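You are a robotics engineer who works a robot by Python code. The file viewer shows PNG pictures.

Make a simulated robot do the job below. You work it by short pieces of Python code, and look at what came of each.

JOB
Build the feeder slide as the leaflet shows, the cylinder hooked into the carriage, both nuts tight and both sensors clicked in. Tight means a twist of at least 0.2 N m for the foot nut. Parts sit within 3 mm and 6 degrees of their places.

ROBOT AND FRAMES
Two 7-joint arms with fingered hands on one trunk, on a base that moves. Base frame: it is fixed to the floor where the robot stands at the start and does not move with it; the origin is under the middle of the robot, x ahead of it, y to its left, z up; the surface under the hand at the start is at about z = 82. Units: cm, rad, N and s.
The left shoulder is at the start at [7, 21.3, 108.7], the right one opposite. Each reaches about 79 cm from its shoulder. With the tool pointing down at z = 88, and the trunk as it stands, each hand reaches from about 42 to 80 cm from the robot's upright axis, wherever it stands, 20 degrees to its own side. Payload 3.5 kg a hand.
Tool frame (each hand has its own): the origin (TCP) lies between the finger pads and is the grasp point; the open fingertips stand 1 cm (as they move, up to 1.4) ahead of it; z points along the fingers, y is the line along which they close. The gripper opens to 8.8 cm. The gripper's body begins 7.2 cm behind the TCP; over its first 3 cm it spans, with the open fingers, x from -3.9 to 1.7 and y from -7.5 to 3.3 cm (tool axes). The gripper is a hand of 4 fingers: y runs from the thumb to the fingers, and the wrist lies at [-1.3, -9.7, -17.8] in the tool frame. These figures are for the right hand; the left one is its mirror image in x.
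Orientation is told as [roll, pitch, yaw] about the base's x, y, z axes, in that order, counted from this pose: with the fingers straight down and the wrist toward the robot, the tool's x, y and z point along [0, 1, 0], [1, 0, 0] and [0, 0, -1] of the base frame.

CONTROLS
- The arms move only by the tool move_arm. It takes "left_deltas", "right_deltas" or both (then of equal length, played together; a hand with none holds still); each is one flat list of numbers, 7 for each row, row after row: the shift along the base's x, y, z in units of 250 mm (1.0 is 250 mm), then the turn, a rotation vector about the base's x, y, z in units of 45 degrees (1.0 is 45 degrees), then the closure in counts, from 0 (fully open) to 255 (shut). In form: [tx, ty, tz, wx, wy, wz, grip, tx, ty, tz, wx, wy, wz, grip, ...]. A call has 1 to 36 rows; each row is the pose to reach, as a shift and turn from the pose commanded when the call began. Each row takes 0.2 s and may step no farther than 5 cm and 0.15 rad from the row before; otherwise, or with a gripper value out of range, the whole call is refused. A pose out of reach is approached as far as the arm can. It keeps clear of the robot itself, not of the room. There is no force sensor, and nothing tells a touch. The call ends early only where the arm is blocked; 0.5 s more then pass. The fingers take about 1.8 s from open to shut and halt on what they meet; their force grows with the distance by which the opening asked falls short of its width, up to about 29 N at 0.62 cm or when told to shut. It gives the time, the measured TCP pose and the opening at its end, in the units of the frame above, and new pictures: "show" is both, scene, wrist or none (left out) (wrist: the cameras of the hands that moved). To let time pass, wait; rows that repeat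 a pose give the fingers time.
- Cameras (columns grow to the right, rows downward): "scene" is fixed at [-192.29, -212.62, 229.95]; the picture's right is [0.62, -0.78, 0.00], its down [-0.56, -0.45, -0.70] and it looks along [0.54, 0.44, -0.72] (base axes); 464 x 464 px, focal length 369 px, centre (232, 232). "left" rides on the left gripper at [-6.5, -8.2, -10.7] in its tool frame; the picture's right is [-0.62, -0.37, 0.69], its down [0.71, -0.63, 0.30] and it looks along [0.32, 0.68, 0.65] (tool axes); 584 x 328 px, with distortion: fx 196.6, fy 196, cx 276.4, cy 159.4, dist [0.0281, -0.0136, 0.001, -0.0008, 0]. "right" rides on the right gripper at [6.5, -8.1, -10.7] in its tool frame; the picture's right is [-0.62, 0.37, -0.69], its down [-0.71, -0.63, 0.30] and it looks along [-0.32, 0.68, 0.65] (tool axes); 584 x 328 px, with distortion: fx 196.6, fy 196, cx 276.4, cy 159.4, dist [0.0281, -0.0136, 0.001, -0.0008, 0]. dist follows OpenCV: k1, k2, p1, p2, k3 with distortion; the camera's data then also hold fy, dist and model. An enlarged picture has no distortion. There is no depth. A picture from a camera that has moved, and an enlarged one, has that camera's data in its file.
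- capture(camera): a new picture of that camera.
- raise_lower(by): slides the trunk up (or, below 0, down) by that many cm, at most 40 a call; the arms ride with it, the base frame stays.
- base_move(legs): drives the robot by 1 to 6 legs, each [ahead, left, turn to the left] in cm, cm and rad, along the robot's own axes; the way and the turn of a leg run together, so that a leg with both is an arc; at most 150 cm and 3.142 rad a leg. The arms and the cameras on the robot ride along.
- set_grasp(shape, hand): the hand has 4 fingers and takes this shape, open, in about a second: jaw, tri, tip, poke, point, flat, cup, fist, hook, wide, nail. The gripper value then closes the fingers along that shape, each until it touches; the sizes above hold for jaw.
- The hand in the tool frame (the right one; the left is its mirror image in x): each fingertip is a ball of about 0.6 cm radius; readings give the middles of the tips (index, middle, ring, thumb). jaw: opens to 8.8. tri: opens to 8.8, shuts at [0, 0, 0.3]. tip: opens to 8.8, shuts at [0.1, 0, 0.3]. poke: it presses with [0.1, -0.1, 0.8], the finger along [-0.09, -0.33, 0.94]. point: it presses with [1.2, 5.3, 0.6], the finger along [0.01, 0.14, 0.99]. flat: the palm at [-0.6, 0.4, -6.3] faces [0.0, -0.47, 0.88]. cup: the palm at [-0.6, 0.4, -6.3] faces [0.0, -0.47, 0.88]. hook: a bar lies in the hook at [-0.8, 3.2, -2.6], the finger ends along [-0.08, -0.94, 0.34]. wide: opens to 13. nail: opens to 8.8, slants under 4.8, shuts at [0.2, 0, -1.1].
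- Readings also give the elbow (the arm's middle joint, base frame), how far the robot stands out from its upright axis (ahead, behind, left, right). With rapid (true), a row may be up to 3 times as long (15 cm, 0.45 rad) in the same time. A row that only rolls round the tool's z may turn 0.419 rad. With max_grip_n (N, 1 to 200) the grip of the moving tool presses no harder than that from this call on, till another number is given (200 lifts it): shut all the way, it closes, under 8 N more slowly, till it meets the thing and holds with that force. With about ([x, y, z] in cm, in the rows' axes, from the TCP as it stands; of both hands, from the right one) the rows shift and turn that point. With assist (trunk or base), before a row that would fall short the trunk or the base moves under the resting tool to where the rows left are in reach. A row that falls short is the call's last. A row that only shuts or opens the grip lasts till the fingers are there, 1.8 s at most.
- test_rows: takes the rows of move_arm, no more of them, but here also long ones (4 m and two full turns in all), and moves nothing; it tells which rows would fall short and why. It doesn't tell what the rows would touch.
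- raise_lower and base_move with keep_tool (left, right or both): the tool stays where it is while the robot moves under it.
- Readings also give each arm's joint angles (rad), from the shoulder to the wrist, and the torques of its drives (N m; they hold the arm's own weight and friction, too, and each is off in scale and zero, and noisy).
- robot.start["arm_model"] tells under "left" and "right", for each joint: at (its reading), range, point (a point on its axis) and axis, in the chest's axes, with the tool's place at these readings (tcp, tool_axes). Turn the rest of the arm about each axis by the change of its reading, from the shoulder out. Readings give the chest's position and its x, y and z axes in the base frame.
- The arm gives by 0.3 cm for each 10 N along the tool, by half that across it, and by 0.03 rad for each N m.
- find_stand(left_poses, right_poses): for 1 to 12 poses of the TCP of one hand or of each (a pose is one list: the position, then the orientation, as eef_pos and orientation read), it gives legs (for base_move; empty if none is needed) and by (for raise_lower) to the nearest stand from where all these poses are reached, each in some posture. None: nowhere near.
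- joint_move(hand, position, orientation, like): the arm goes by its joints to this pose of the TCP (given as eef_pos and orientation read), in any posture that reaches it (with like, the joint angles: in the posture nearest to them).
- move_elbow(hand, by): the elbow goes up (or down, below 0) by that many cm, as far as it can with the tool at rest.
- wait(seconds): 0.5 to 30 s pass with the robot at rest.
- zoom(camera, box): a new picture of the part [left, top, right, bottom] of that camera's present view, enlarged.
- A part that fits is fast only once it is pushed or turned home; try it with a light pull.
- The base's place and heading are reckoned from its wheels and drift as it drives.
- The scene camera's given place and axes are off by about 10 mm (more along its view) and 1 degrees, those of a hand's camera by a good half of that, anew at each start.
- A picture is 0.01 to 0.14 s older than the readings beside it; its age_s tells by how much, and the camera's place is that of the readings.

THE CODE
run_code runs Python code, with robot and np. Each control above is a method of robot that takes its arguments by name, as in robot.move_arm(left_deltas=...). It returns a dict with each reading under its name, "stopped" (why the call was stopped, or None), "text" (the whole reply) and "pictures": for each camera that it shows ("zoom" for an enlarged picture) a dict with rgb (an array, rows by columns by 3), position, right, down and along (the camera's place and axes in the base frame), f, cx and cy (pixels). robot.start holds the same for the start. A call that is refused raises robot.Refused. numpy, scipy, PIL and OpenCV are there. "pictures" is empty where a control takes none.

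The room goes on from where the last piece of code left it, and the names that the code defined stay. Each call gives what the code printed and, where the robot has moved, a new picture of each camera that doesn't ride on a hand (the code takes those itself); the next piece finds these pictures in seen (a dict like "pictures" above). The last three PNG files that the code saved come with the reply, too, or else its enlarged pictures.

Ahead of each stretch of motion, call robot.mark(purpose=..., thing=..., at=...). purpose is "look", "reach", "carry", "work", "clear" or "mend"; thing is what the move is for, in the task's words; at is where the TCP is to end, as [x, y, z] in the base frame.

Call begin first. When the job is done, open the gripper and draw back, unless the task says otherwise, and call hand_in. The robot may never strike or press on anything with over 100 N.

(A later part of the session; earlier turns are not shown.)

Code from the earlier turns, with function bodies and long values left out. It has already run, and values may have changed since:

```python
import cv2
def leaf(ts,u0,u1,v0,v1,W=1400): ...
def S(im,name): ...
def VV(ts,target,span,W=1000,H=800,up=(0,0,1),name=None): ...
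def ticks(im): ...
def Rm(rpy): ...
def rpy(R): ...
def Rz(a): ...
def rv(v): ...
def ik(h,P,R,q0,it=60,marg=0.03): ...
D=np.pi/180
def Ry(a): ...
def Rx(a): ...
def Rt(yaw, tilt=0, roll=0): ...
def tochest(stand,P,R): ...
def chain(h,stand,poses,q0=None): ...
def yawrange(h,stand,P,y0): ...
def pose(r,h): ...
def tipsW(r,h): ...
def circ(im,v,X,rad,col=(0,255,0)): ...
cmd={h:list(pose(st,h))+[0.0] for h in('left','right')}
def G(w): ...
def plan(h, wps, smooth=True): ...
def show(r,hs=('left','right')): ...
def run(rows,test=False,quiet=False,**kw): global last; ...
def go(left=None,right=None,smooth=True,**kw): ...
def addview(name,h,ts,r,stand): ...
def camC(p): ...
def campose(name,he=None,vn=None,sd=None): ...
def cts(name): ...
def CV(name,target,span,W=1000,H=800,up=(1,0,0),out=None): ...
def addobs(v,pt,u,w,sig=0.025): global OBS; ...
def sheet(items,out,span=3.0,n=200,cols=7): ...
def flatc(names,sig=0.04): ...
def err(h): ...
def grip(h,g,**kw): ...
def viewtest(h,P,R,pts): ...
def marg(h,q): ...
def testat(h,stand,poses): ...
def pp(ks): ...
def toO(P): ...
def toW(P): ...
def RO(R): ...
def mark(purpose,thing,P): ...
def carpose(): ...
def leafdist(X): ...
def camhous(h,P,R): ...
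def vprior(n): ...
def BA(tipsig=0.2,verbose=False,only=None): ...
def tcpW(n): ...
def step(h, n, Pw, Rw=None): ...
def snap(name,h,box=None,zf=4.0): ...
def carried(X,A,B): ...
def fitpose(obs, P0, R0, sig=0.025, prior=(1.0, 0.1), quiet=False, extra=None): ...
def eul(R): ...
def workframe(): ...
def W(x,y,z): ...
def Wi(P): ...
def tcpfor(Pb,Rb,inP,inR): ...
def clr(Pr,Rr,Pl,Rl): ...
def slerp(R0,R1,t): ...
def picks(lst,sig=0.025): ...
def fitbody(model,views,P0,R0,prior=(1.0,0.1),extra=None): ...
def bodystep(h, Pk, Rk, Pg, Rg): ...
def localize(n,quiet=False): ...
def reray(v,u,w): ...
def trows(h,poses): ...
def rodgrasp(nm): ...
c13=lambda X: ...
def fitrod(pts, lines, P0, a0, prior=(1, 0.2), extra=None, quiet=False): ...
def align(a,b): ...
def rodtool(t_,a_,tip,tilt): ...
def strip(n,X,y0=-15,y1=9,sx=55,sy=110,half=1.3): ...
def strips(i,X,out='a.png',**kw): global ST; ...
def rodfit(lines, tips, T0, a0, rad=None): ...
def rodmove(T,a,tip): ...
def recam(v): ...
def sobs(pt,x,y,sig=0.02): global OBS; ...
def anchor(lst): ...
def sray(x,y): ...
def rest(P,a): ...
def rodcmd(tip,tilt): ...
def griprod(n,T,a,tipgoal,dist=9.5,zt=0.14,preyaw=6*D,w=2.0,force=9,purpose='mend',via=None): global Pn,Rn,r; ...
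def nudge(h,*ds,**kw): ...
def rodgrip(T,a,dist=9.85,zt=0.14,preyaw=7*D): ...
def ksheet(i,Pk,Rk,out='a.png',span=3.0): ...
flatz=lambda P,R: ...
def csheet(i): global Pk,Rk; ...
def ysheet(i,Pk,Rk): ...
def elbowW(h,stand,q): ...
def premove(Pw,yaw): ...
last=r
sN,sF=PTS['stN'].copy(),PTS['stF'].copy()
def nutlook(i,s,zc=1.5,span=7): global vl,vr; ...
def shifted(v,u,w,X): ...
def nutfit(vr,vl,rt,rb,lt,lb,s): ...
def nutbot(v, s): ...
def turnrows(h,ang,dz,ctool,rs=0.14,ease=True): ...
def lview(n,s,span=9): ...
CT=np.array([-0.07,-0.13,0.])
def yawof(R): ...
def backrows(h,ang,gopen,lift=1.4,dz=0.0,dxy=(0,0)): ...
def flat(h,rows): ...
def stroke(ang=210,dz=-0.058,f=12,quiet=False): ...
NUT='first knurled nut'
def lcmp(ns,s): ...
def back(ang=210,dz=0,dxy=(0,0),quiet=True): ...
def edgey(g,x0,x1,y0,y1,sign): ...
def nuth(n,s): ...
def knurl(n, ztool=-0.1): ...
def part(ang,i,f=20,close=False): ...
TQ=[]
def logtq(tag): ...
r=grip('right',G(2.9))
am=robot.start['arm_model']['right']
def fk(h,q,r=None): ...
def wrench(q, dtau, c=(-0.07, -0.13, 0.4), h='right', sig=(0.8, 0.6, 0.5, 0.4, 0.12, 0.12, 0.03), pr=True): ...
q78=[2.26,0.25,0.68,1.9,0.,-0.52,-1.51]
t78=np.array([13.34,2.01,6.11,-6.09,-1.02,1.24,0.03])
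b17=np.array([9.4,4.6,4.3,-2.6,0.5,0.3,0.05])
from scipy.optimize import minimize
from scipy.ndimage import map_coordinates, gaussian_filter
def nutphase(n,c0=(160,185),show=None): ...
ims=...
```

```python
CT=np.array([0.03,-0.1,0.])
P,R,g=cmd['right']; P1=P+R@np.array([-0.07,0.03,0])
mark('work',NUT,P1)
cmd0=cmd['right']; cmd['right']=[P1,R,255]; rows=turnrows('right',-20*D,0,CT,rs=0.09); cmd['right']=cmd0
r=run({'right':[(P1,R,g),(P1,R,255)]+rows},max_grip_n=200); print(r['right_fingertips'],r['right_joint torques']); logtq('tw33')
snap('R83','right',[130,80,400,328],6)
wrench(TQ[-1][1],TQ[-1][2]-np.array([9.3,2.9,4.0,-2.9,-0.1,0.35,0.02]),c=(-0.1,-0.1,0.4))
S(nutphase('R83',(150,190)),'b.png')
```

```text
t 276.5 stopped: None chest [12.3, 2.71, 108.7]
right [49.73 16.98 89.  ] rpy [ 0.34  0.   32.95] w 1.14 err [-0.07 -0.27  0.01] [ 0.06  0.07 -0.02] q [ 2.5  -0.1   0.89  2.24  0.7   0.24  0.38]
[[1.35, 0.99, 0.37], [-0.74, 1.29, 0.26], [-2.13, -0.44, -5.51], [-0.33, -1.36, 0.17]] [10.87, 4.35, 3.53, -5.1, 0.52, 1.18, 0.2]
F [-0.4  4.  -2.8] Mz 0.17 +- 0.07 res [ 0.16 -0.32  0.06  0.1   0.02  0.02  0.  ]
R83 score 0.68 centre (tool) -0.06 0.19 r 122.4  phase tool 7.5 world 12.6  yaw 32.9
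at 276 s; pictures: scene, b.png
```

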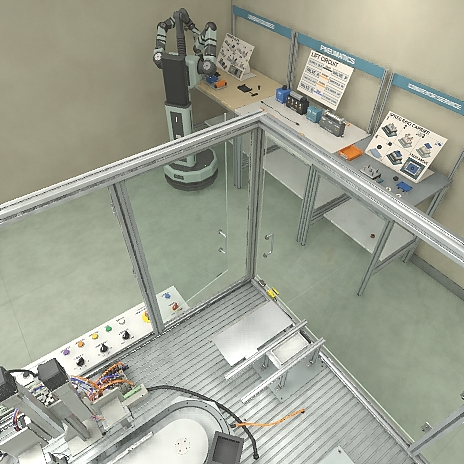

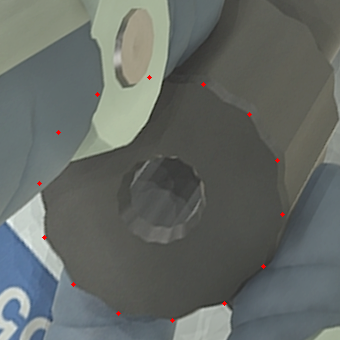

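```python
def twist(a,i,base,c=(0.03,0.0,0.4),c0=(160,190),shift=(0,0,0)):
    rows=turnrows('right',-a*D,0,CT,rs=0.09); n=len(rows); rows=[(p+R_@np.array(shift,float)*(k+1)/n,R_,g) for k,(p,R_,g) in enumerate(rows)]
    mark('work',NUT,rows[-1][0])
    r=run({'right':rows}); print(r['right_fingertips'],r['right_joint torques']); logtq('tw%d'%i)
    snap('R%d'%i,'right',[130,80,400,328],6)
    wrench(TQ[-1][1],TQ[-1][2]-np.array(base),c=c)
    S(nutphase('R%d'%i,c0),'b.png')
twist(12,84,[9.3,3.3,4.1,-2.85,0.0,0.35,0.02])
```

```text
t 277.8 stopped: None chest [12.42, 2.46, 108.86]
right [49.93 16.6  88.99] rpy [ 0.    0.   20.91] w 1.12 err [ 0.13 -0.63  0.  ] [-0.25 -0.07 -0.05] q [ 2.52 -0.19  0.93  2.2   0.81  0.14  0.64]
[[0.54, 1.43, 0.39], [-0.52, 0.97, 0.16], [-2.1, -0.34, -5.58], [-0.17, -1.42, 0.17]] [9.75, 4.7, 6.76, -5.94, -1.08, 1.57, 0.48]
F [ 7.3  1.5 -3. ] Mz 0.24 +- 0.09 res [ 0.78 -0.77 -0.17  0.24 -0.01  0.04  0.01]
R84 score 0.33 centre (tool) -0.21 0.16 r 112.9  phase tool 3.3 world 4.7  yaw 20.9
at 278 s; pictures: scene, b.png
```

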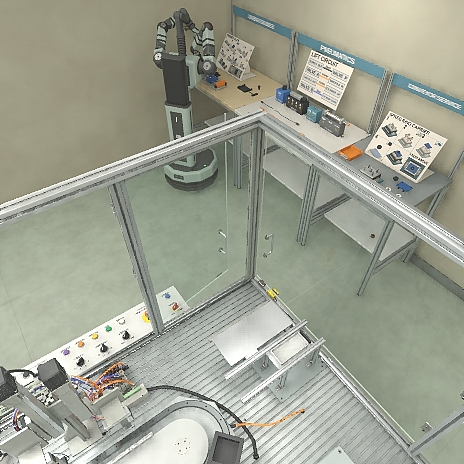

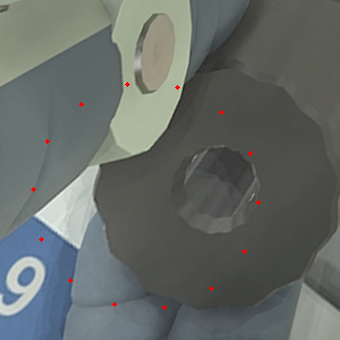

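```python
S(nutphase('R84',(216,188)),'b.png')
wrench(TQ[-1][1],TQ[-1][2]-np.array([9.3,3.3,4.1,-2.85,0.0,0.35,0.02]),c=(0.58,-0.03,0.4))
r=robot.capture(camera='right') ; print(r.keys())
nutlook(85,sN)
```

```text
R84 score 0.80 centre (tool) 0.48 0.10 r 122.7  phase tool 21.1 world 12.7  yaw 20.9
F [ 7.2  1.5 -3. ] Mz 0.22 +- 0.09 res [ 0.79 -0.76 -0.17  0.25 -0.01  0.04  0.01]
dict_keys(['stopped', 'text', 'taken', 'pictures'])
at 278 s; pictures: b.png, a.png
```

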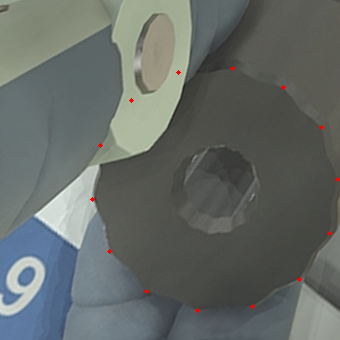

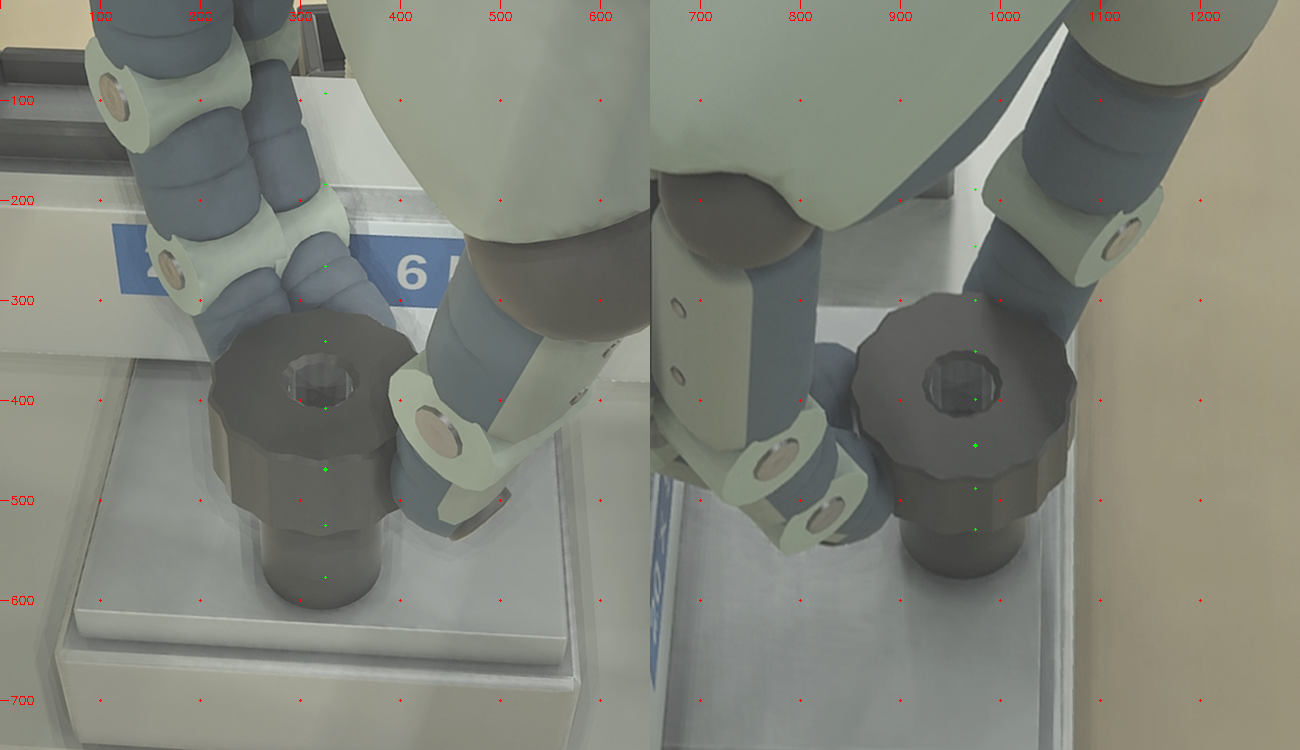

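```python
mark('clear',NUT,cmd['right'][0])
r=grip('right',G(3.2)); print(r['right_joint torques']); logtq('open21')
wrench(TQ[-2][1],TQ[-2][2]-TQ[-1][2],c=(0.58,-0.03,0.4))
b33=TQ[1][2]+(TQ[-1][2]-TQ[1][2])*20/32
wrench(TQ[2][1],TQ[2][2]-b33,c=(0.04,0.07,0.4))
wrench([2.49,-0.05,0.87,2.25,0.64,0.27,0.25],np.array([10.19,3.81,2.92,-3.45,1.0,0.48,0.02])-(TQ[1][2]+(TQ[-1][2]-TQ[1][2])*15/32))
snap('R86','right',[130,80,400,328],6); S(nutphase('R86',(165,190)),'b.png')
print([t[0] for t in TQ],[t[3] for t in TQ])
```

```text
t 279.5 stopped: None chest [12.29, 2.89, 108.9]
right [49.27 17.36 89.1 ] rpy [ 0.4   0.06 21.31] w 3.39 err [-0.53  0.13  0.11] [0.11 0.13 0.35] q [ 2.52 -0.2   0.94  2.19  0.81  0.14  0.65]
[[0.71, 2.18, 0.29], [-0.8, 2.11, 0.19], [-2.13, -0.58, -4.65], [-0.02, -2.24, 0.16]]
[9.42, 5.95, -0.54, -2.76, 2.2, 0.14, 0.03]
F [14.3 -3.6 -3.1] Mz 0.02 +- 0.09 res [-0.15  0.84 -0.86  0.34 -0.22  0.07 -0.  ]
F [ 4.6  2.4 -2.8] Mz -0.01 +- 0.07 res [-0.25  0.64 -0.4   0.16 -0.06  0.03 -0.  ]
F [ 0.2 -0.2 -2.9] Mz -0.02 +- 0.06 res [ 0.17  0.58 -0.6   0.04 -0.06 -0.   -0.  ]
R86 score 0.65 centre (tool) -0.36 0.22 r 125.8  phase tool 15.4 world 18.9  yaw 21.4
['slip53', 'open53', 'tw33', 'tw84', 'open21'] [array([-0.4 ,  0.57,  0.41]), array([-0.09, -0.17,  0.1 ]), array([-0.07, -0.27,  0.01]), array([ 0.13, -0.63,  0.  ]), array([-0.53,  0.13,  0.11])]
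at 279 s; pictures: scene, b.png
```

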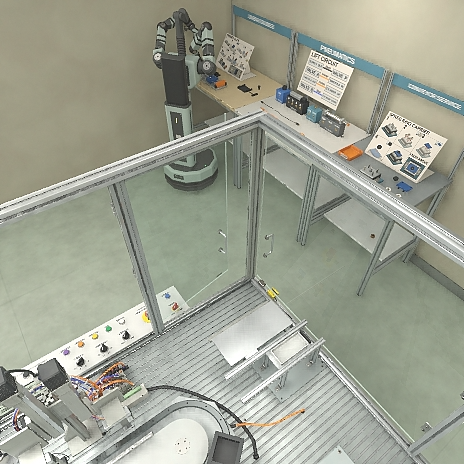

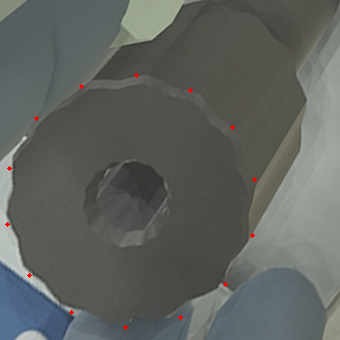

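```python
snap('L86','left',[330,30,560,220],6)
v=CV('L86',sN+[0.8,0,1.5],11,800,800,up=(0,0,1)); im=((v['rgb']/255.)**0.7*255).astype(np.uint8)
v2=CV('R86',sN+[0.8,0,1.5],10,800,800,up=(0,0,1)); im2=((v2['rgb']/255.)**0.7*255).astype(np.uint8)
S(ticks(np.hstack([im,im2])),'a.png')
S(nutphase('R86',(128,203)),'b.png')
```

```text
R86 score 0.79 centre (tool) -0.36 0.19 r 125.1  phase tool 20.2 world 14.1  yaw 21.4
at 279 s; pictures: a.png, b.png
```

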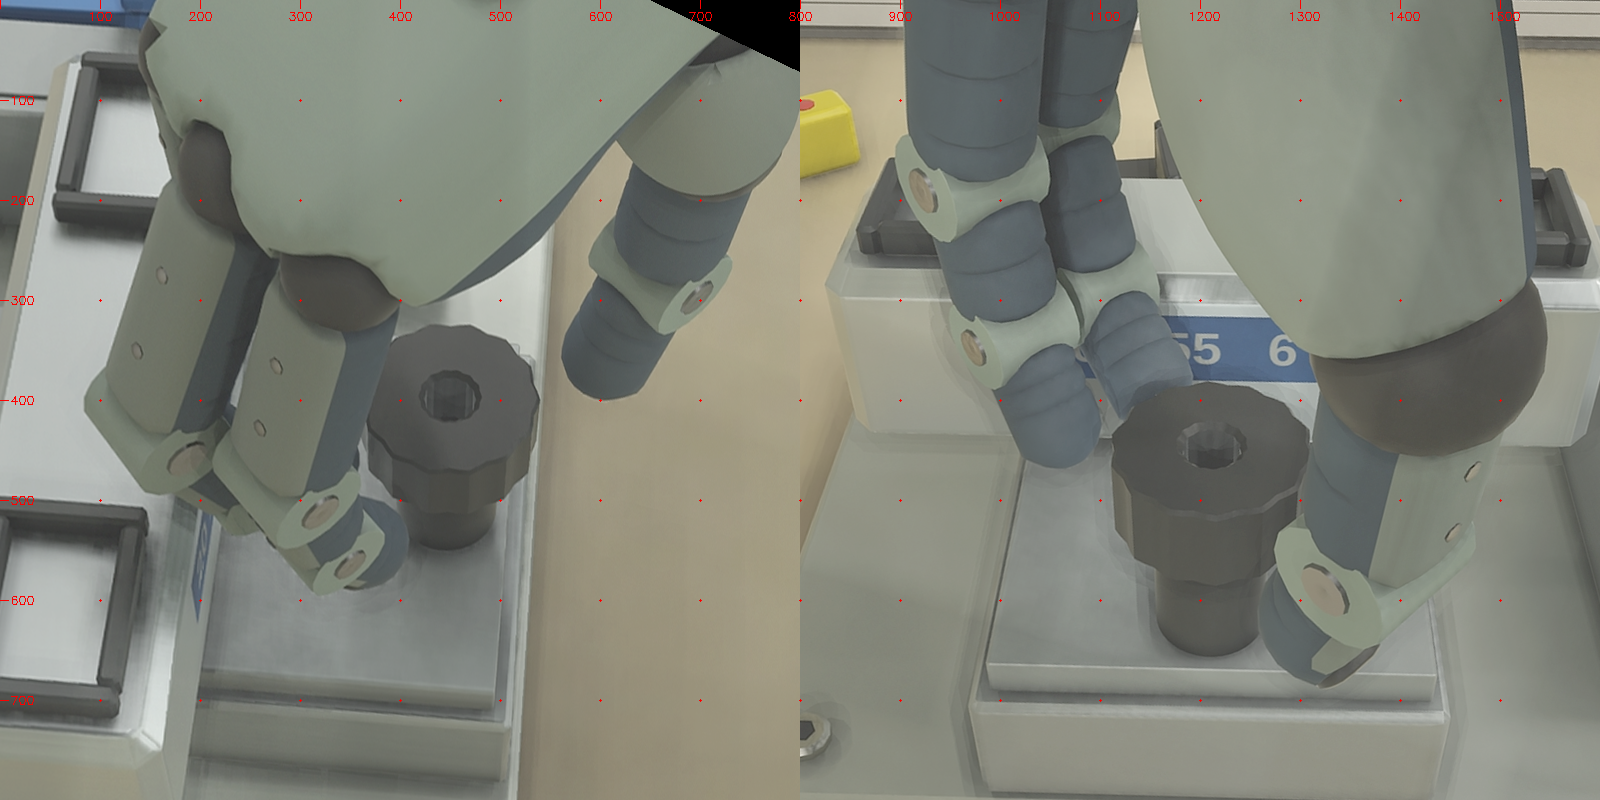

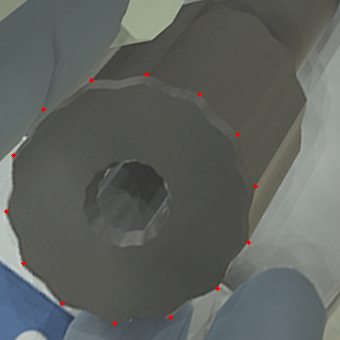

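```python
P,R,g=cmd['right']; AX=P+R@CT; AXN=AX.copy()
R1=rv([0,0,(110*D-yawof(R))])@R; CJ=np.array([-0.65,0.,0.]); PJ=AX-R1@CJ; Pm=PJ+[0,0,2.5]
rows=[(P+[0,0,1.0],rv([0,0,0.05])@R,G(2.8)),(P*0.5+PJ*0.5+[0,0,2.0],rv([0,0,0.19])@R,G(2.8)),(Pm,rv([0,0,0.33])@R,G(2.8))]
tot=110*D-yawof(R)
for a in np.linspace(0.33,tot,5)[1:]: rows.append((Pm,rv([0,0,a])@R,G(2.8)))
mark('mend',NUT,PJ)
r=run({'right':rows}); print(r['right_joint torques'])
r=robot.set_grasp(shape='jaw',hand='right'); last=r; cmd['right'][2]=0; print(r['stopped'],r['right_fingertips'])
r=run({'right':[(Pm,R1,G(3.6)),(PJ+[0,0,1.6],R1,G(3.6)),(PJ+[0,0,0.7],R1,G(3.6)),(PJ+[0,0,0.15],R1,G(3.6)),(PJ,R1,G(3.6))]}); print(r['right_fingertips'],r['right_joint torques']); logtq('open110')
CT=np.array([-0.3,-0.1,0.])
nutlook(87,sN); S(nutphase('R87',(130,195)),'b.png')
```

```text
t 282.0 stopped: None chest [12.47, 2.71, 108.69]
right [48.97 16.85 91.56] rpy [  0.4   -0.11 110.07] w 2.63 err [-0.12 -0.15  0.07] [0.04 0.17 0.07] q [ 2.33  0.33  0.76  2.02  0.11 -0.37 -1.31]
[11.3, 0.06, 5.96, -2.9, -0.75, 0.1, 0.08]
None [[0.44, 4.8, 0.22], [-0.85, 4.79, 0.29], [-2.25, 4.46, 0.16], [0.02, -4.82, 0.2]]
t 285.6 stopped: None chest [12.47, 2.71, 108.68]
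right [48.94 16.96 89.04] rpy [  0.4   -0.11 110.07] w 3.43 err [-0.15 -0.04  0.05] [0.04 0.17 0.07] q [ 2.26  0.32  0.75  2.01  0.12 -0.31 -1.35]
[[0.5, 2.38, 0.45], [-0.89, 2.38, 0.43], [-2.34, 2.53, -0.07], [0.0, -2.41, 0.26]] [11.66, -0.01, 5.72, -2.7, -0.84, 0.08, 0.02]
R87 score 0.69 centre (tool) -0.72 0.09 r 127.2  phase tool 6.5 world 13.6  yaw 110.1
at 286 s; pictures: scene, a.png, b.png
```

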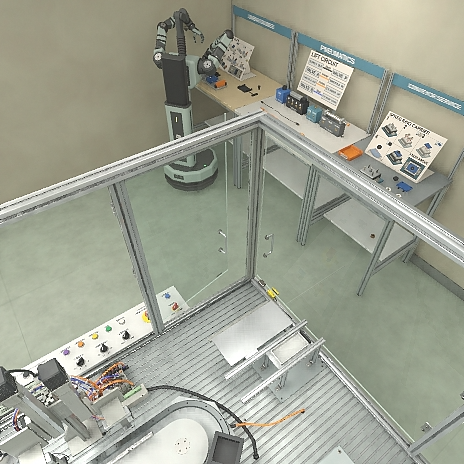

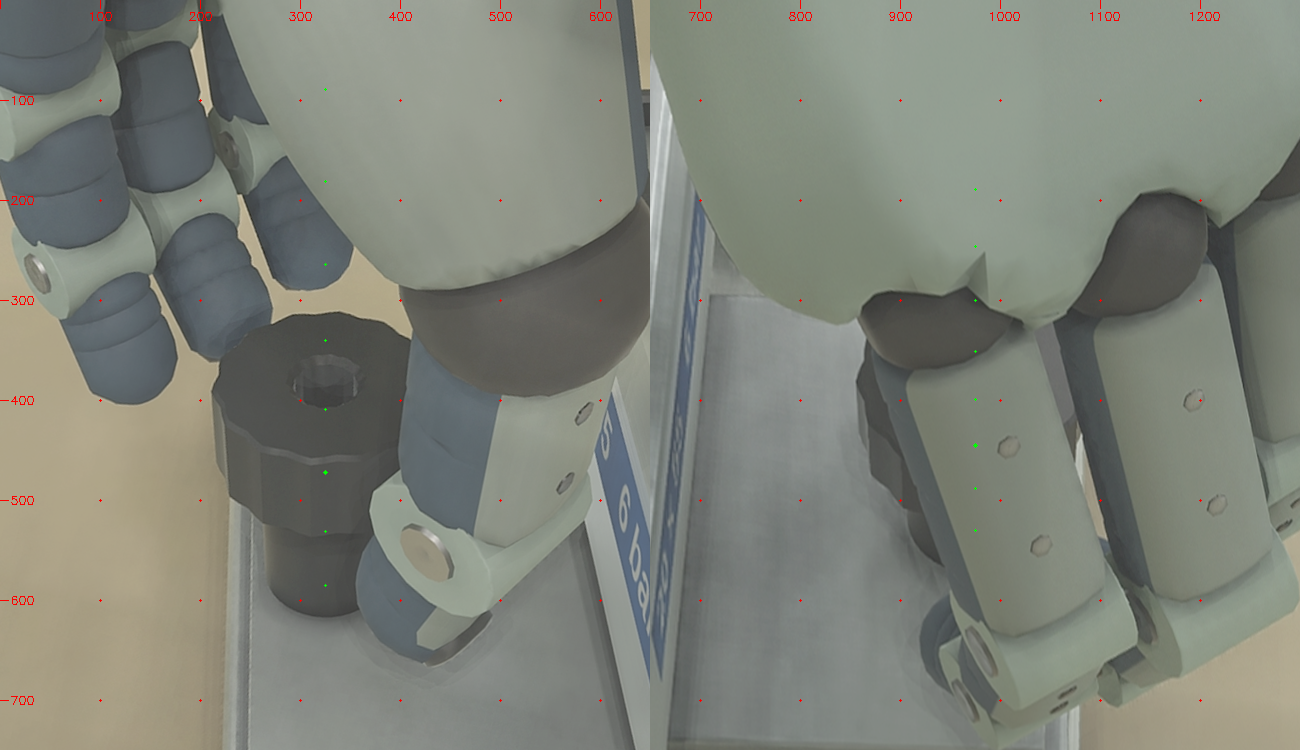

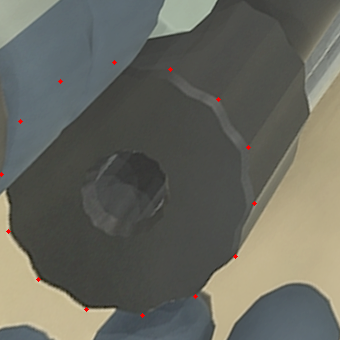

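```python
P,R,g=cmd['right']; B110=TQ[-1][2].copy()
def basej(yaw): return B110+(np.array([11.2,0.3,5.3,-2.6,-0.55,0.15,0.02])-B110)*(110-yaw)/(110-83)
cmd['right'][2]=255; rows=turnrows('right',-15*D,0,(-0.55,-0.9,0),rs=0.09); cmd['right'][2]=g
mark('work',NUT,rows[-1][0])
r=run({'right':[(P,R,255)]+rows},max_grip_n=200); print(r['right_fingertips'],r['right_joint torques']); logtq('j95')
snap('R88','right',[130,80,400,328],6); S(nutphase('R88',(125,192)),'b.png')
wrench(TQ[-1][1],TQ[-1][2]-basej(95),c=(-0.55,-0.1,0.4))
nutlook(88,sN)
```

```text
t 288.2 stopped: None chest [12.25, 2.9, 108.69]
right [48.63 17.55 89.21] rpy [ 0.97 -0.52 95.97] w 0.16 err [-0.66  0.36  0.22] [0.42 0.76 0.97] q [ 2.29  0.32  0.77  2.1   0.17 -0.11 -1.12]
[[0.47, 0.29, 0.32], [-0.81, 0.94, 0.58], [-2.23, 0.43, -0.07], [0.77, 0.22, -0.26]] [13.31, 3.69, 0.9, -4.3, 2.34, 0.71, -0.19]
R88 score 0.33 centre (tool) -0.87 0.43 r 104.3  phase tool 3.5 world 2.5  yaw 96.0
F [ -7.4 -12.4  -3.4] Mz 0.12 +- 0.07 res [ 0.   -0.58  0.21 -0.38  0.08 -0.07  0.  ]
at 288 s; pictures: scene, b.png, a.png
```

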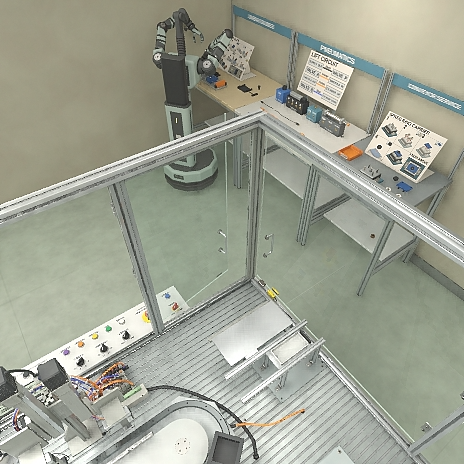

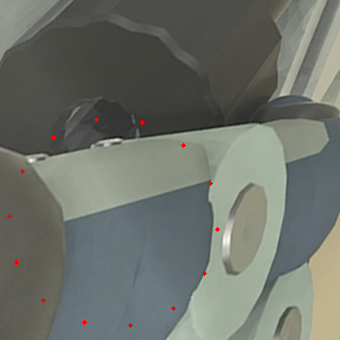

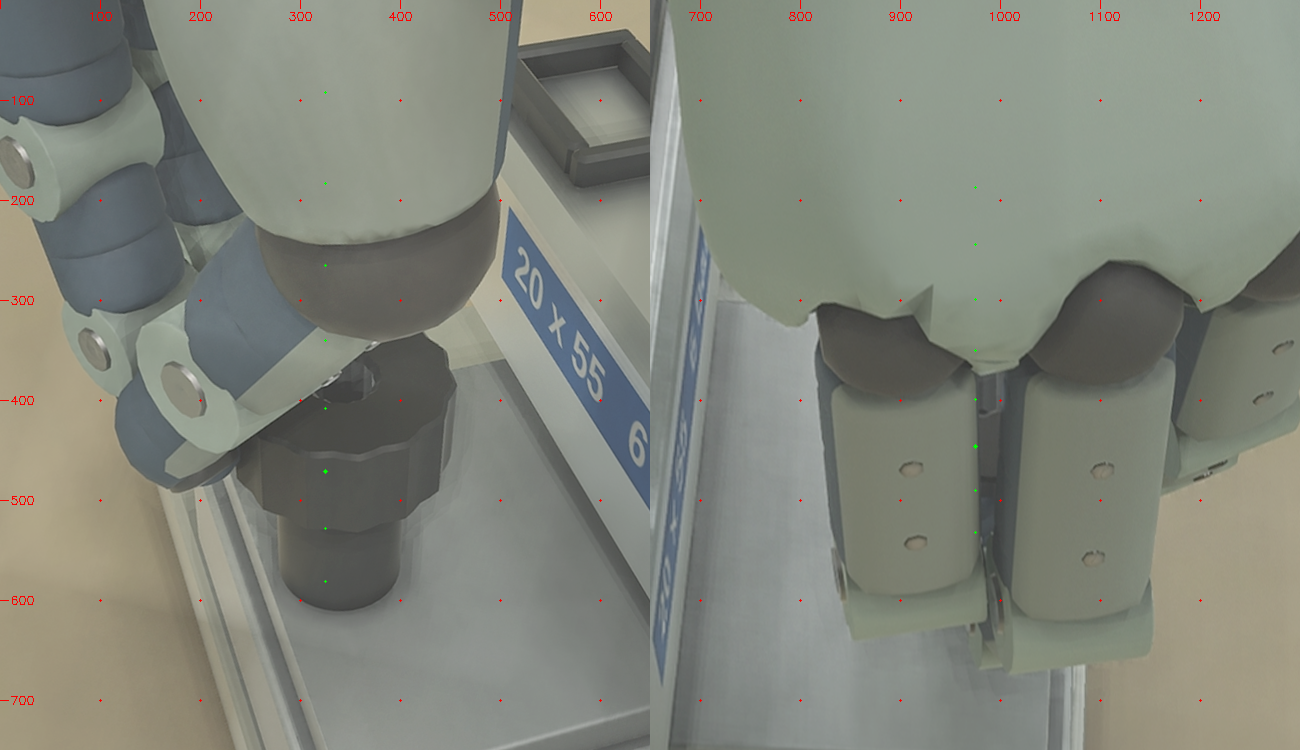

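```python
mark('clear',NUT,cmd['right'][0])
r=grip('right',G(3.5)); print(r['right_joint torques']); logtq('open95')
snap('R89','right',[130,80,400,328],6)
S(np.hstack([nutphase('R88',(100,135)),nutphase('R89',(135,192))]),'b.png')
wrench(TQ[-2][1],TQ[-2][2]-TQ[-1][2],c=(-0.85,-0.6,0.4))
wrench(TQ[-1][1],TQ[-1][2]-basej(95))
nutlook(89,sN)
```

```text
t 289.7 stopped: None chest [12.36, 2.71, 108.68]
right [49.07 16.99 89.13] rpy [ 0.69 -0.23 95.28] w 3.31 err [-0.22 -0.2   0.14] [0.17 0.45 0.28] q [ 2.29  0.32  0.77  2.1   0.17 -0.11 -1.12]
[[0.67, 2.4, 0.42], [-0.85, 2.2, 0.31], [-2.3, 2.47, 0.13], [0.01, -2.5, 0.4]]
[10.92, 0.0, 5.76, -2.56, -0.75, 0.11, 0.07]
R88 score 0.38 centre (tool) -1.00 -0.44 r 125.5  phase tool 16.9 world 14.8  yaw 96.0
R89 score 0.72 centre (tool) -0.54 0.15 r 121.8  phase tool 17.0 world 14.0  yaw 95.3
F [ -7.7 -13.2  -4.2] Mz 0.08 +- 0.07 res [-0.17 -0.53  0.41 -0.43  0.12 -0.07  0.  ]
F [0.4 0.7 0.7] Mz 0.04 +- 0.06 res [ 0.22 -0.03 -0.2   0.04 -0.02  0.01 -0.  ]
at 290 s; pictures: scene, b.png, a.png
```

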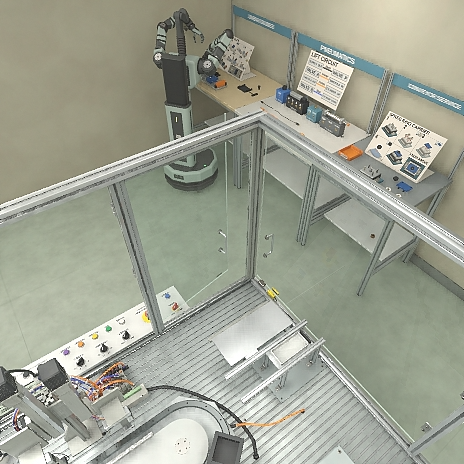

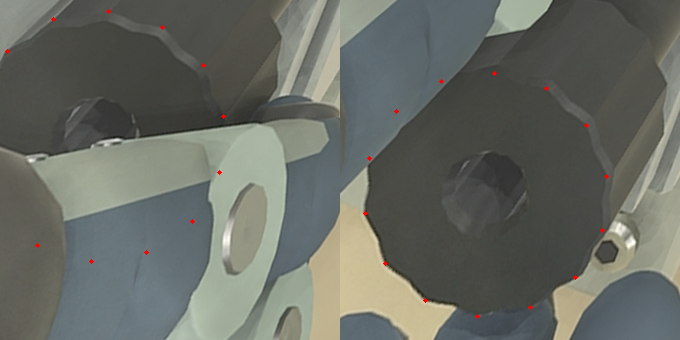

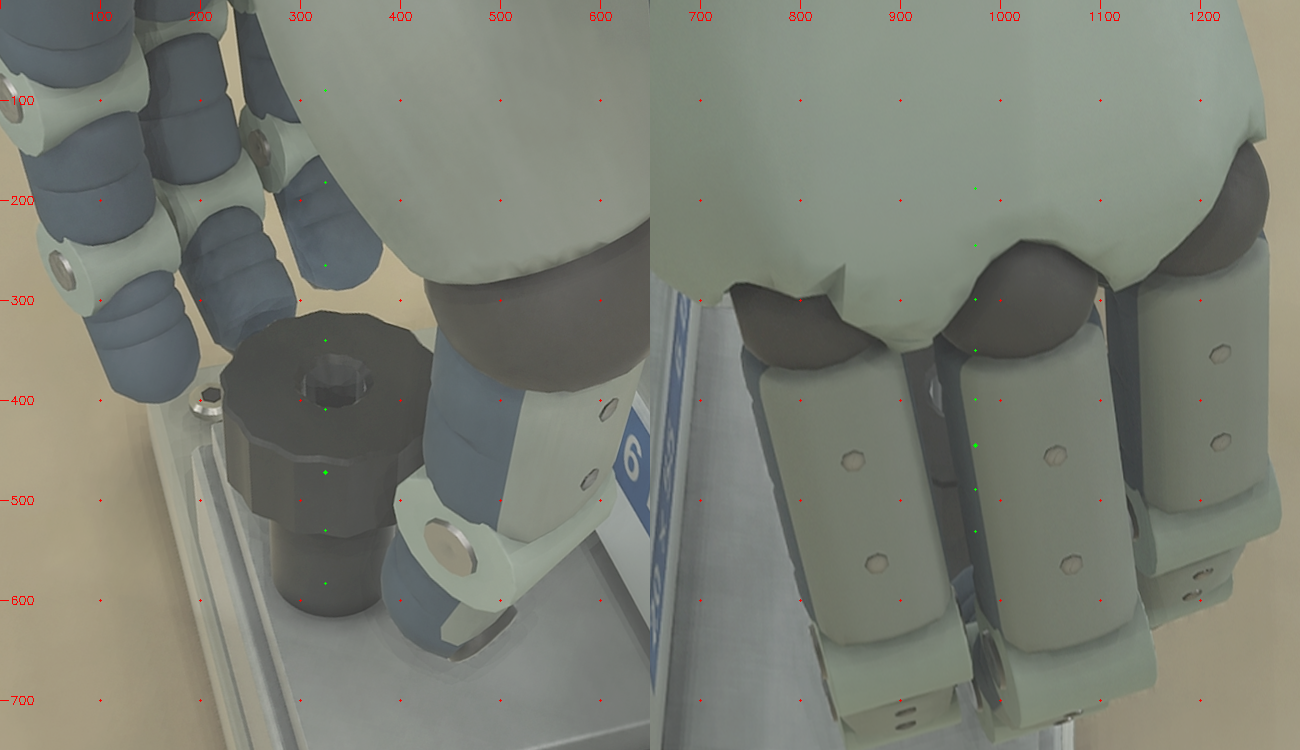

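```python
P,R,g=cmd['right']; B95=TQ[-1][2].copy(); P1=P+R@np.array([-0.33,0,0])
B53=TQ[1][2].copy(); B95m=(B95+basej(95))/2
def basej(yaw): return B95m+(B53-B95m)*(95-yaw)/(95-53)
cmd0=cmd['right']; cmd['right']=[P1,R,255]; rows=turnrows('right',-20*D,0,(-0.05,-0.6,0),rs=0.09); cmd['right']=cmd0
mark('work',NUT,rows[-1][0])
r=run({'right':[(P1,R,G(3.0)),(P1,R,255)]+rows},max_grip_n=20); print(r['right_fingertips'],r['right_joint torques']); logtq('j75')
snap('R90','right',[130,80,400,328],6); S(nutphase('R90',(170,192)),'b.png')
wrench(TQ[-1][1],TQ[-1][2]-basej(75),c=(-0.15,-0.1,0.4))
nutlook(90,sN)
```

```text
t 292.0 stopped: None chest [12.39, 2.64, 108.75]
right [49.47 17.17 89.17] rpy [ 0.63 -0.17 75.46] w 1.61 err [-0.36 -0.05  0.18] [0.24 0.33 0.46] q [ 2.34  0.27  0.79  2.19  0.29  0.14 -0.74]
[[0.59, 1.46, 0.33], [-0.82, 1.26, 0.28], [-2.27, 0.91, 0.0], [-0.16, -1.52, 0.15]] [11.96, 1.46, 4.76, -4.22, -0.07, 0.86, 0.04]
R90 score 0.71 centre (tool) -0.20 0.20 r 122.7  phase tool 23.2 world 13.7  yaw 75.5
F [-2.8  0.5 -1.9] Mz 0.12 +- 0.06 res [-0.48  0.51 -0.2  -0.08 -0.04 -0.03 -0.  ]
at 292 s; pictures: scene, b.png, a.png
```

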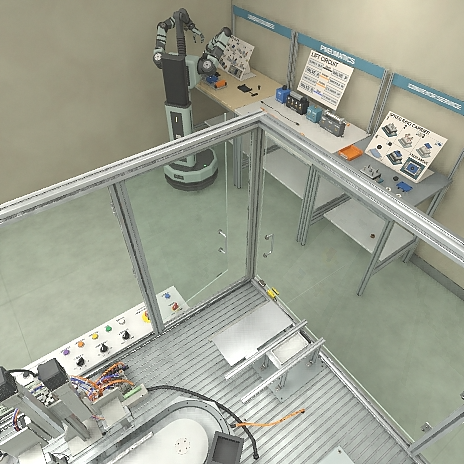

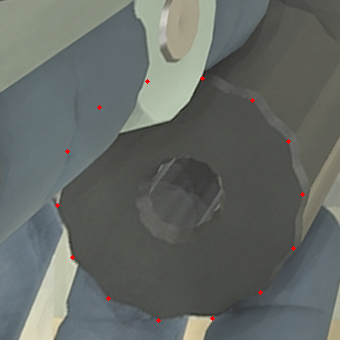

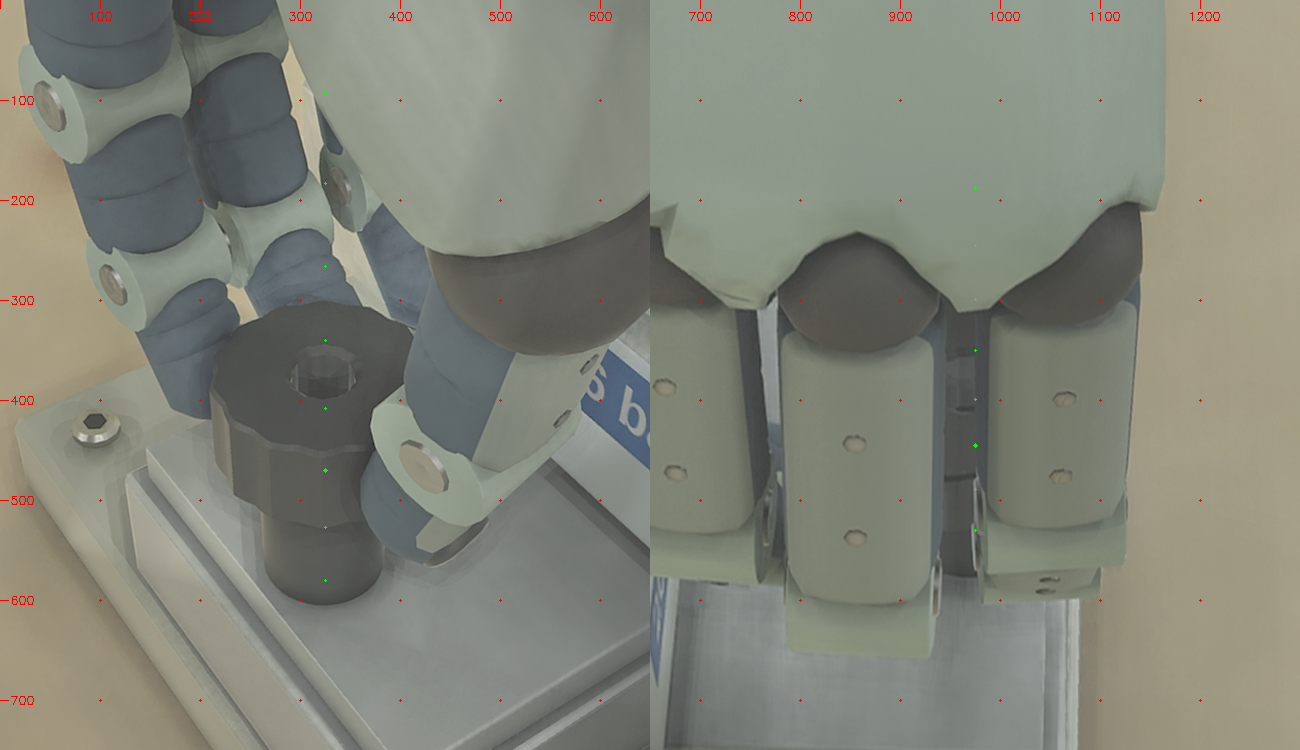

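```python
for k in range(2):
    r=robot.wait(seconds=0.5); last=r; print(r['time'],r['right_fingertips'],r['right_joint torques'],r['right_eef_pos']); logtq('w')
    wrench(TQ[-1][1],TQ[-1][2]-basej(75),c=(-0.15,-0.1,0.4))
```

```text
292.5 [[0.48, 1.4, 0.3], [-0.82, 1.26, 0.28], [-2.27, 0.91, 0.0], [-0.16, -1.52, 0.15]] [11.58, 1.51, 4.64, -4.25, 0.0, 0.94, 0.04] [49.47, 17.17, 89.18]
F [-3.1  1.1 -0.9] Mz 0.13 +- 0.06 res [-0.29  0.38 -0.25 -0.15 -0.04 -0.04 -0.  ]
293.0 [[0.48, 1.4, 0.3], [-0.82, 1.26, 0.28], [-2.27, 0.91, 0.0], [-0.16, -1.52, 0.15]] [11.25, 1.78, 4.4, -4.24, -0.03, 0.9, 0.04] [49.46, 17.17, 89.16]
F [-3.1  1.1 -0.6] Mz 0.13 +- 0.06 res [-0.06  0.06 -0.06 -0.11 -0.01 -0.03  0.  ]
at 293 s; pictures: scene
```

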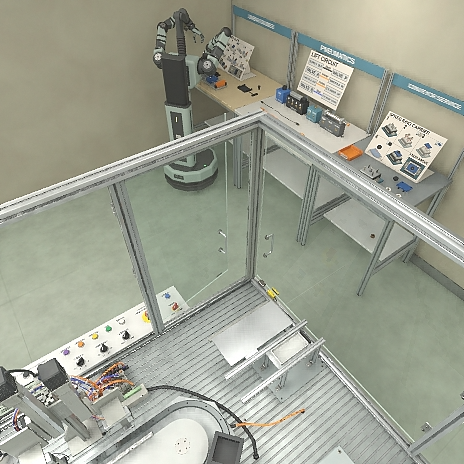

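```python
rows=turnrows('right',-15*D,0,(-0.05,-0.9,0),rs=0.1)
mark('work',NUT,rows[-1][0])
r=run({'right':rows}); print(r['right_fingertips'],r['right_joint torques']); logtq('j60')
snap('R91','right',[130,80,400,328],6); S(nutphase('R91',(175,198)),'b.png')
wrench(TQ[-1][1],TQ[-1][2]-basej(60),c=(-0.05,-0.05,0.4))
nutlook(91,sN)
```

```text
t 294.4 stopped: None chest [12.37, 2.61, 108.75]
right [49.76 17.09 89.11] rpy [ 0.4  -0.52 60.5 ] w 1.55 err [-0.29 -0.05  0.12] [ 0.5  -0.12  0.51] q [ 2.38  0.18  0.83  2.24  0.43  0.27 -0.38]
[[0.52, 1.39, 0.34], [-0.94, 1.12, 0.33], [-2.12, 1.0, 0.07], [-0.16, -1.52, 0.15]] [11.11, 2.07, 3.88, -4.13, 0.37, 1.05, 0.35]
R91 score 0.50 centre (tool) 0.10 0.10 r 124.0  phase tool 19.8 world 2.2  yaw 60.5
F [-2.3  1.5 -1.2] Mz 0.50 +- 0.08 res [-0.44  0.73 -0.33 -0.38 -0.07 -0.12 -0.  ]
at 294 s; pictures: scene, b.png, a.png
```

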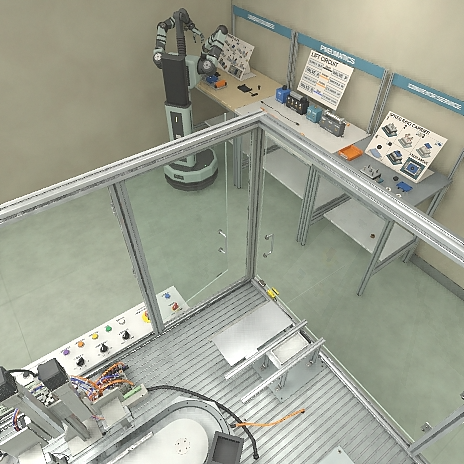

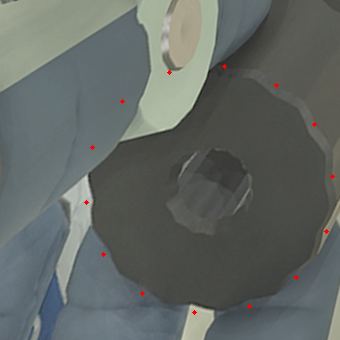

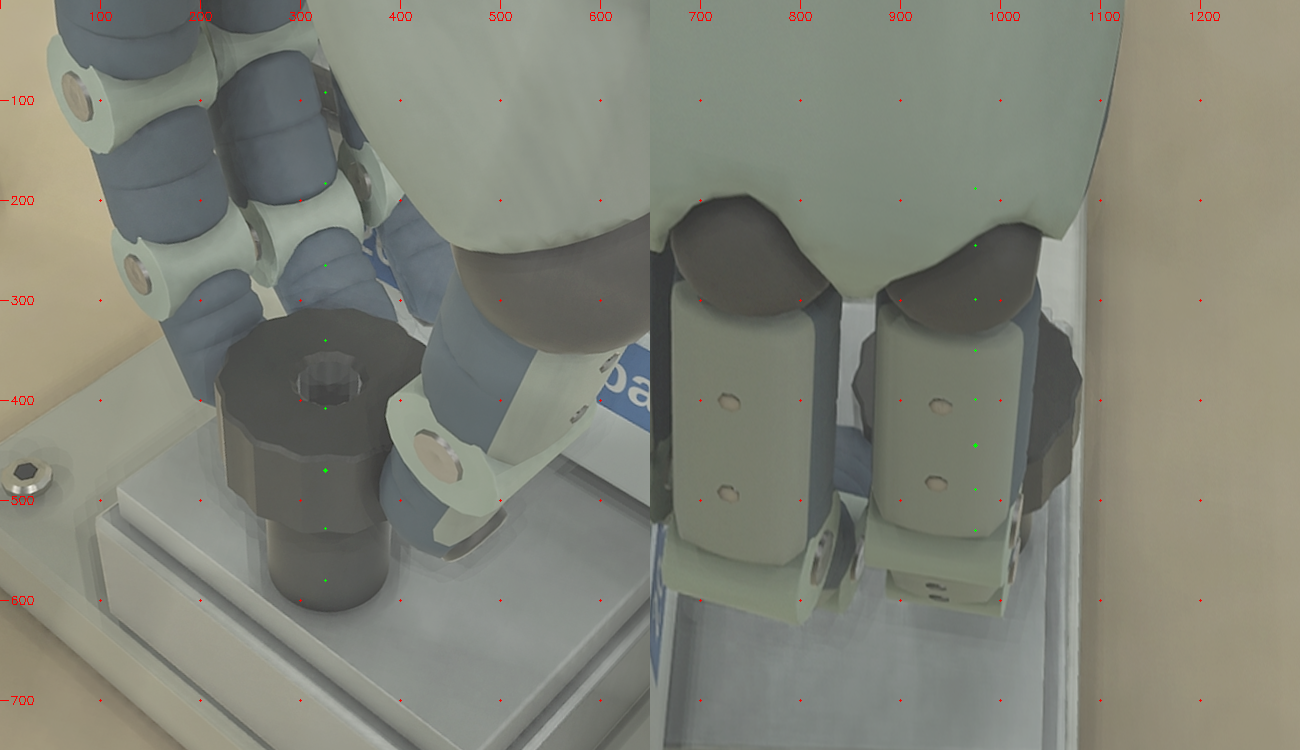

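```python
S(nutphase('R91',(211,188)),'b.png')
P,R=tcpW('R91'); tips=np.array(last['right_fingertips'])
for t in tips: print(Wi(P+R@t).round(2))
pr=P+R@tips[2]
snap('L92','left',[330,30,560,220],6); snap('R92','right',[130,80,400,328],6)
v=CV('L92',pr,8,700,700,up=(0,0,1)); im=((v['rgb']/255.)**0.7*255).astype(np.uint8)
v2=CV('R92',pr,5,700,700,up=(0,0,1)); im2=((v2['rgb']/255.)**0.7*255).astype(np.uint8)
S(ticks(np.hstack([im,im2])),'a.png')
```

```text
R91 score 0.75 centre (tool) 0.09 0.11 r 121.7  phase tool 8.7 world 13.3  yaw 60.5
[-4.75 24.2   2.16]
[-3.39 23.6   2.16]
[-2.27 23.21  2.41]
[-4.76 21.21  2.32]
at 294 s; pictures: b.png, a.png
```

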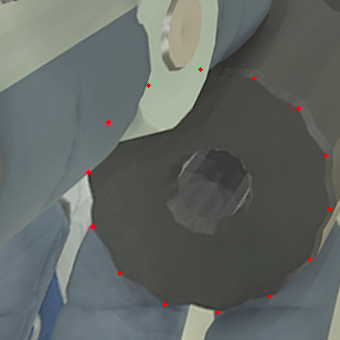

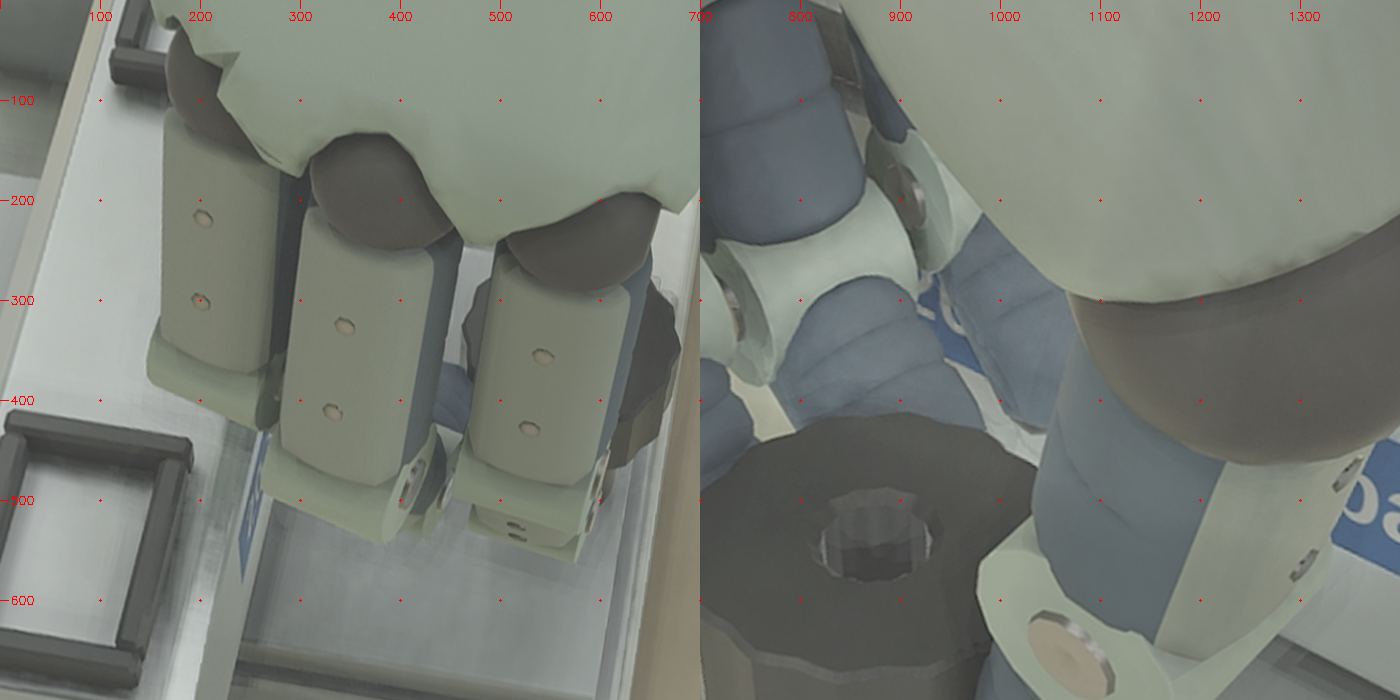

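```python
def toolview(n,c=(0,0,0),span=7,W_=620,H_=620):
    P,R=tcpW(n); return CV(n,P+R@np.array(c,float),span,W_,H_,up=tuple(-R[:,2]))
ims=[((toolview(n,(-0.3,0.2,-0.3),6.5)['rgb']/255.)**0.7*255).astype(np.uint8) for n in('R90','R92')]
ov=np.dstack([ims[0].mean(2),ims[1].mean(2),ims[1].mean(2)]).astype(np.uint8)
S(ticks(np.hstack(ims+[ov])),'a.png')
```

```text
at 294 s; pictures: a.png
```

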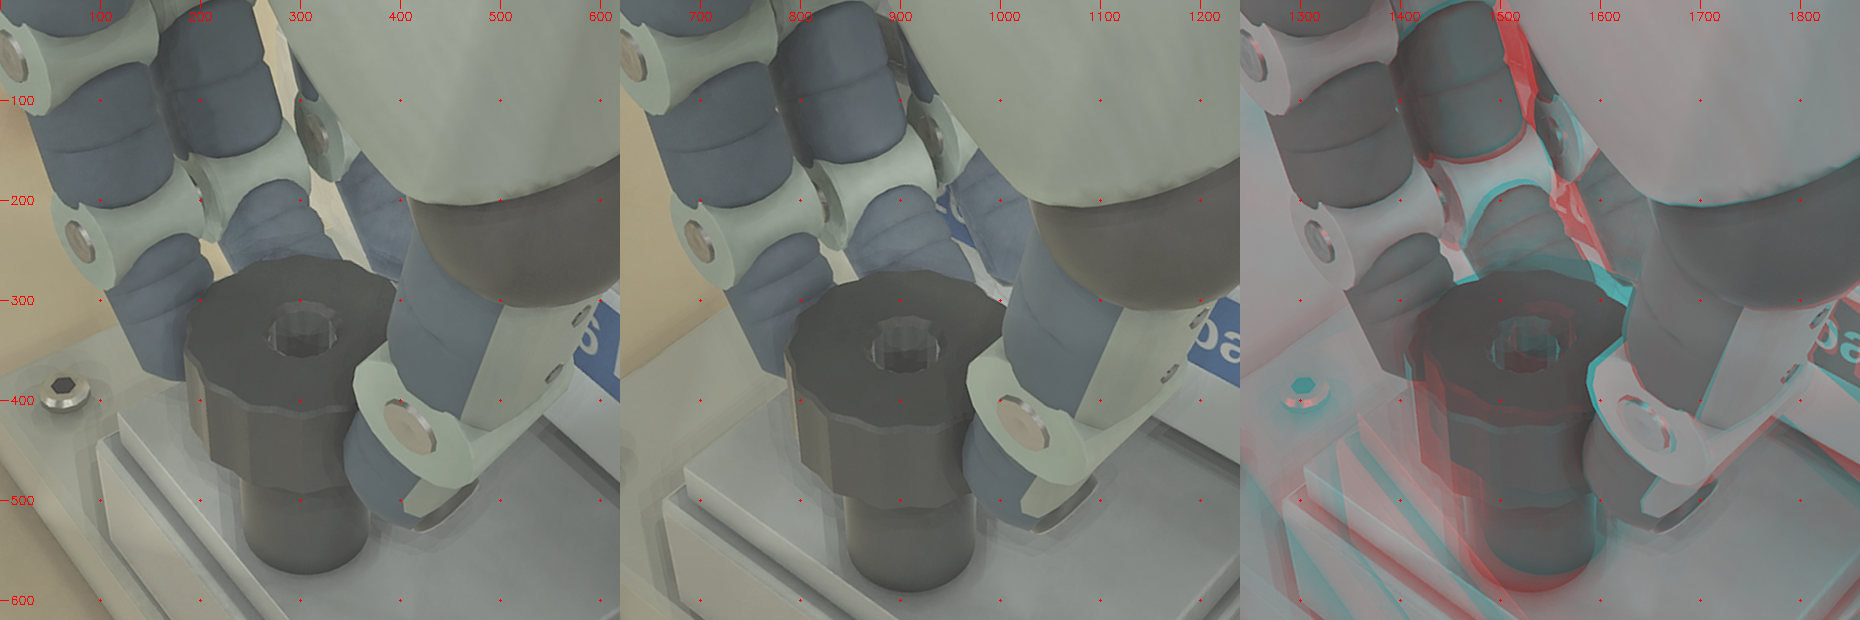

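```python
P,R,g=cmd['right']; P1=P+R@np.array([0.25,0,0])
mark('work',NUT,P1+[0,0,0.6])
r=run({'right':[(P1+[0,0,0.2],R,255),(P1+[0,0,0.4],R,255),(P1+[0,0,0.6],R,255)]}); print(r['right_fingertips'],r['right_joint torques']); logtq('pull60')
snap('R93','right',[130,80,400,328],6)
wrench(TQ[-1][1],TQ[-1][2]-basej(60),c=(-0.05,-0.05,0.4))
ims=[((toolview(n,(-0.3,0.2,-0.3),6.5)['rgb']/255.)**0.7*255).astype(np.uint8) for n in('R92','R93')]
ov=np.dstack([ims[0].mean(2),ims[1].mean(2),ims[1].mean(2)]).astype(np.uint8)
S(ticks(np.hstack(ims+[ov])),'a.png')
```

```text
t 295.3 stopped: None chest [12.42, 2.81, 108.74]
right [49.76 17.09 89.22] rpy [ 0.46  0.06 60.39] w 1.45 err [-0.07 -0.18 -0.37] [0.03 0.22 0.39] q [ 2.4   0.17  0.83  2.24  0.44  0.26 -0.37]
[[0.48, 1.48, 0.25], [-0.87, 1.18, 0.26], [-2.29, 0.79, -0.04], [-0.19, -1.45, 0.29]] [14.32, 3.34, 7.98, -6.2, -1.15, 1.71, 0.42]
F [  0.7   2.  -12.4] Mz 0.35 +- 0.08 res [-0.3   0.77 -0.82  0.01 -0.09 -0.01 -0.  ]
at 295 s; pictures: scene, a.png
```

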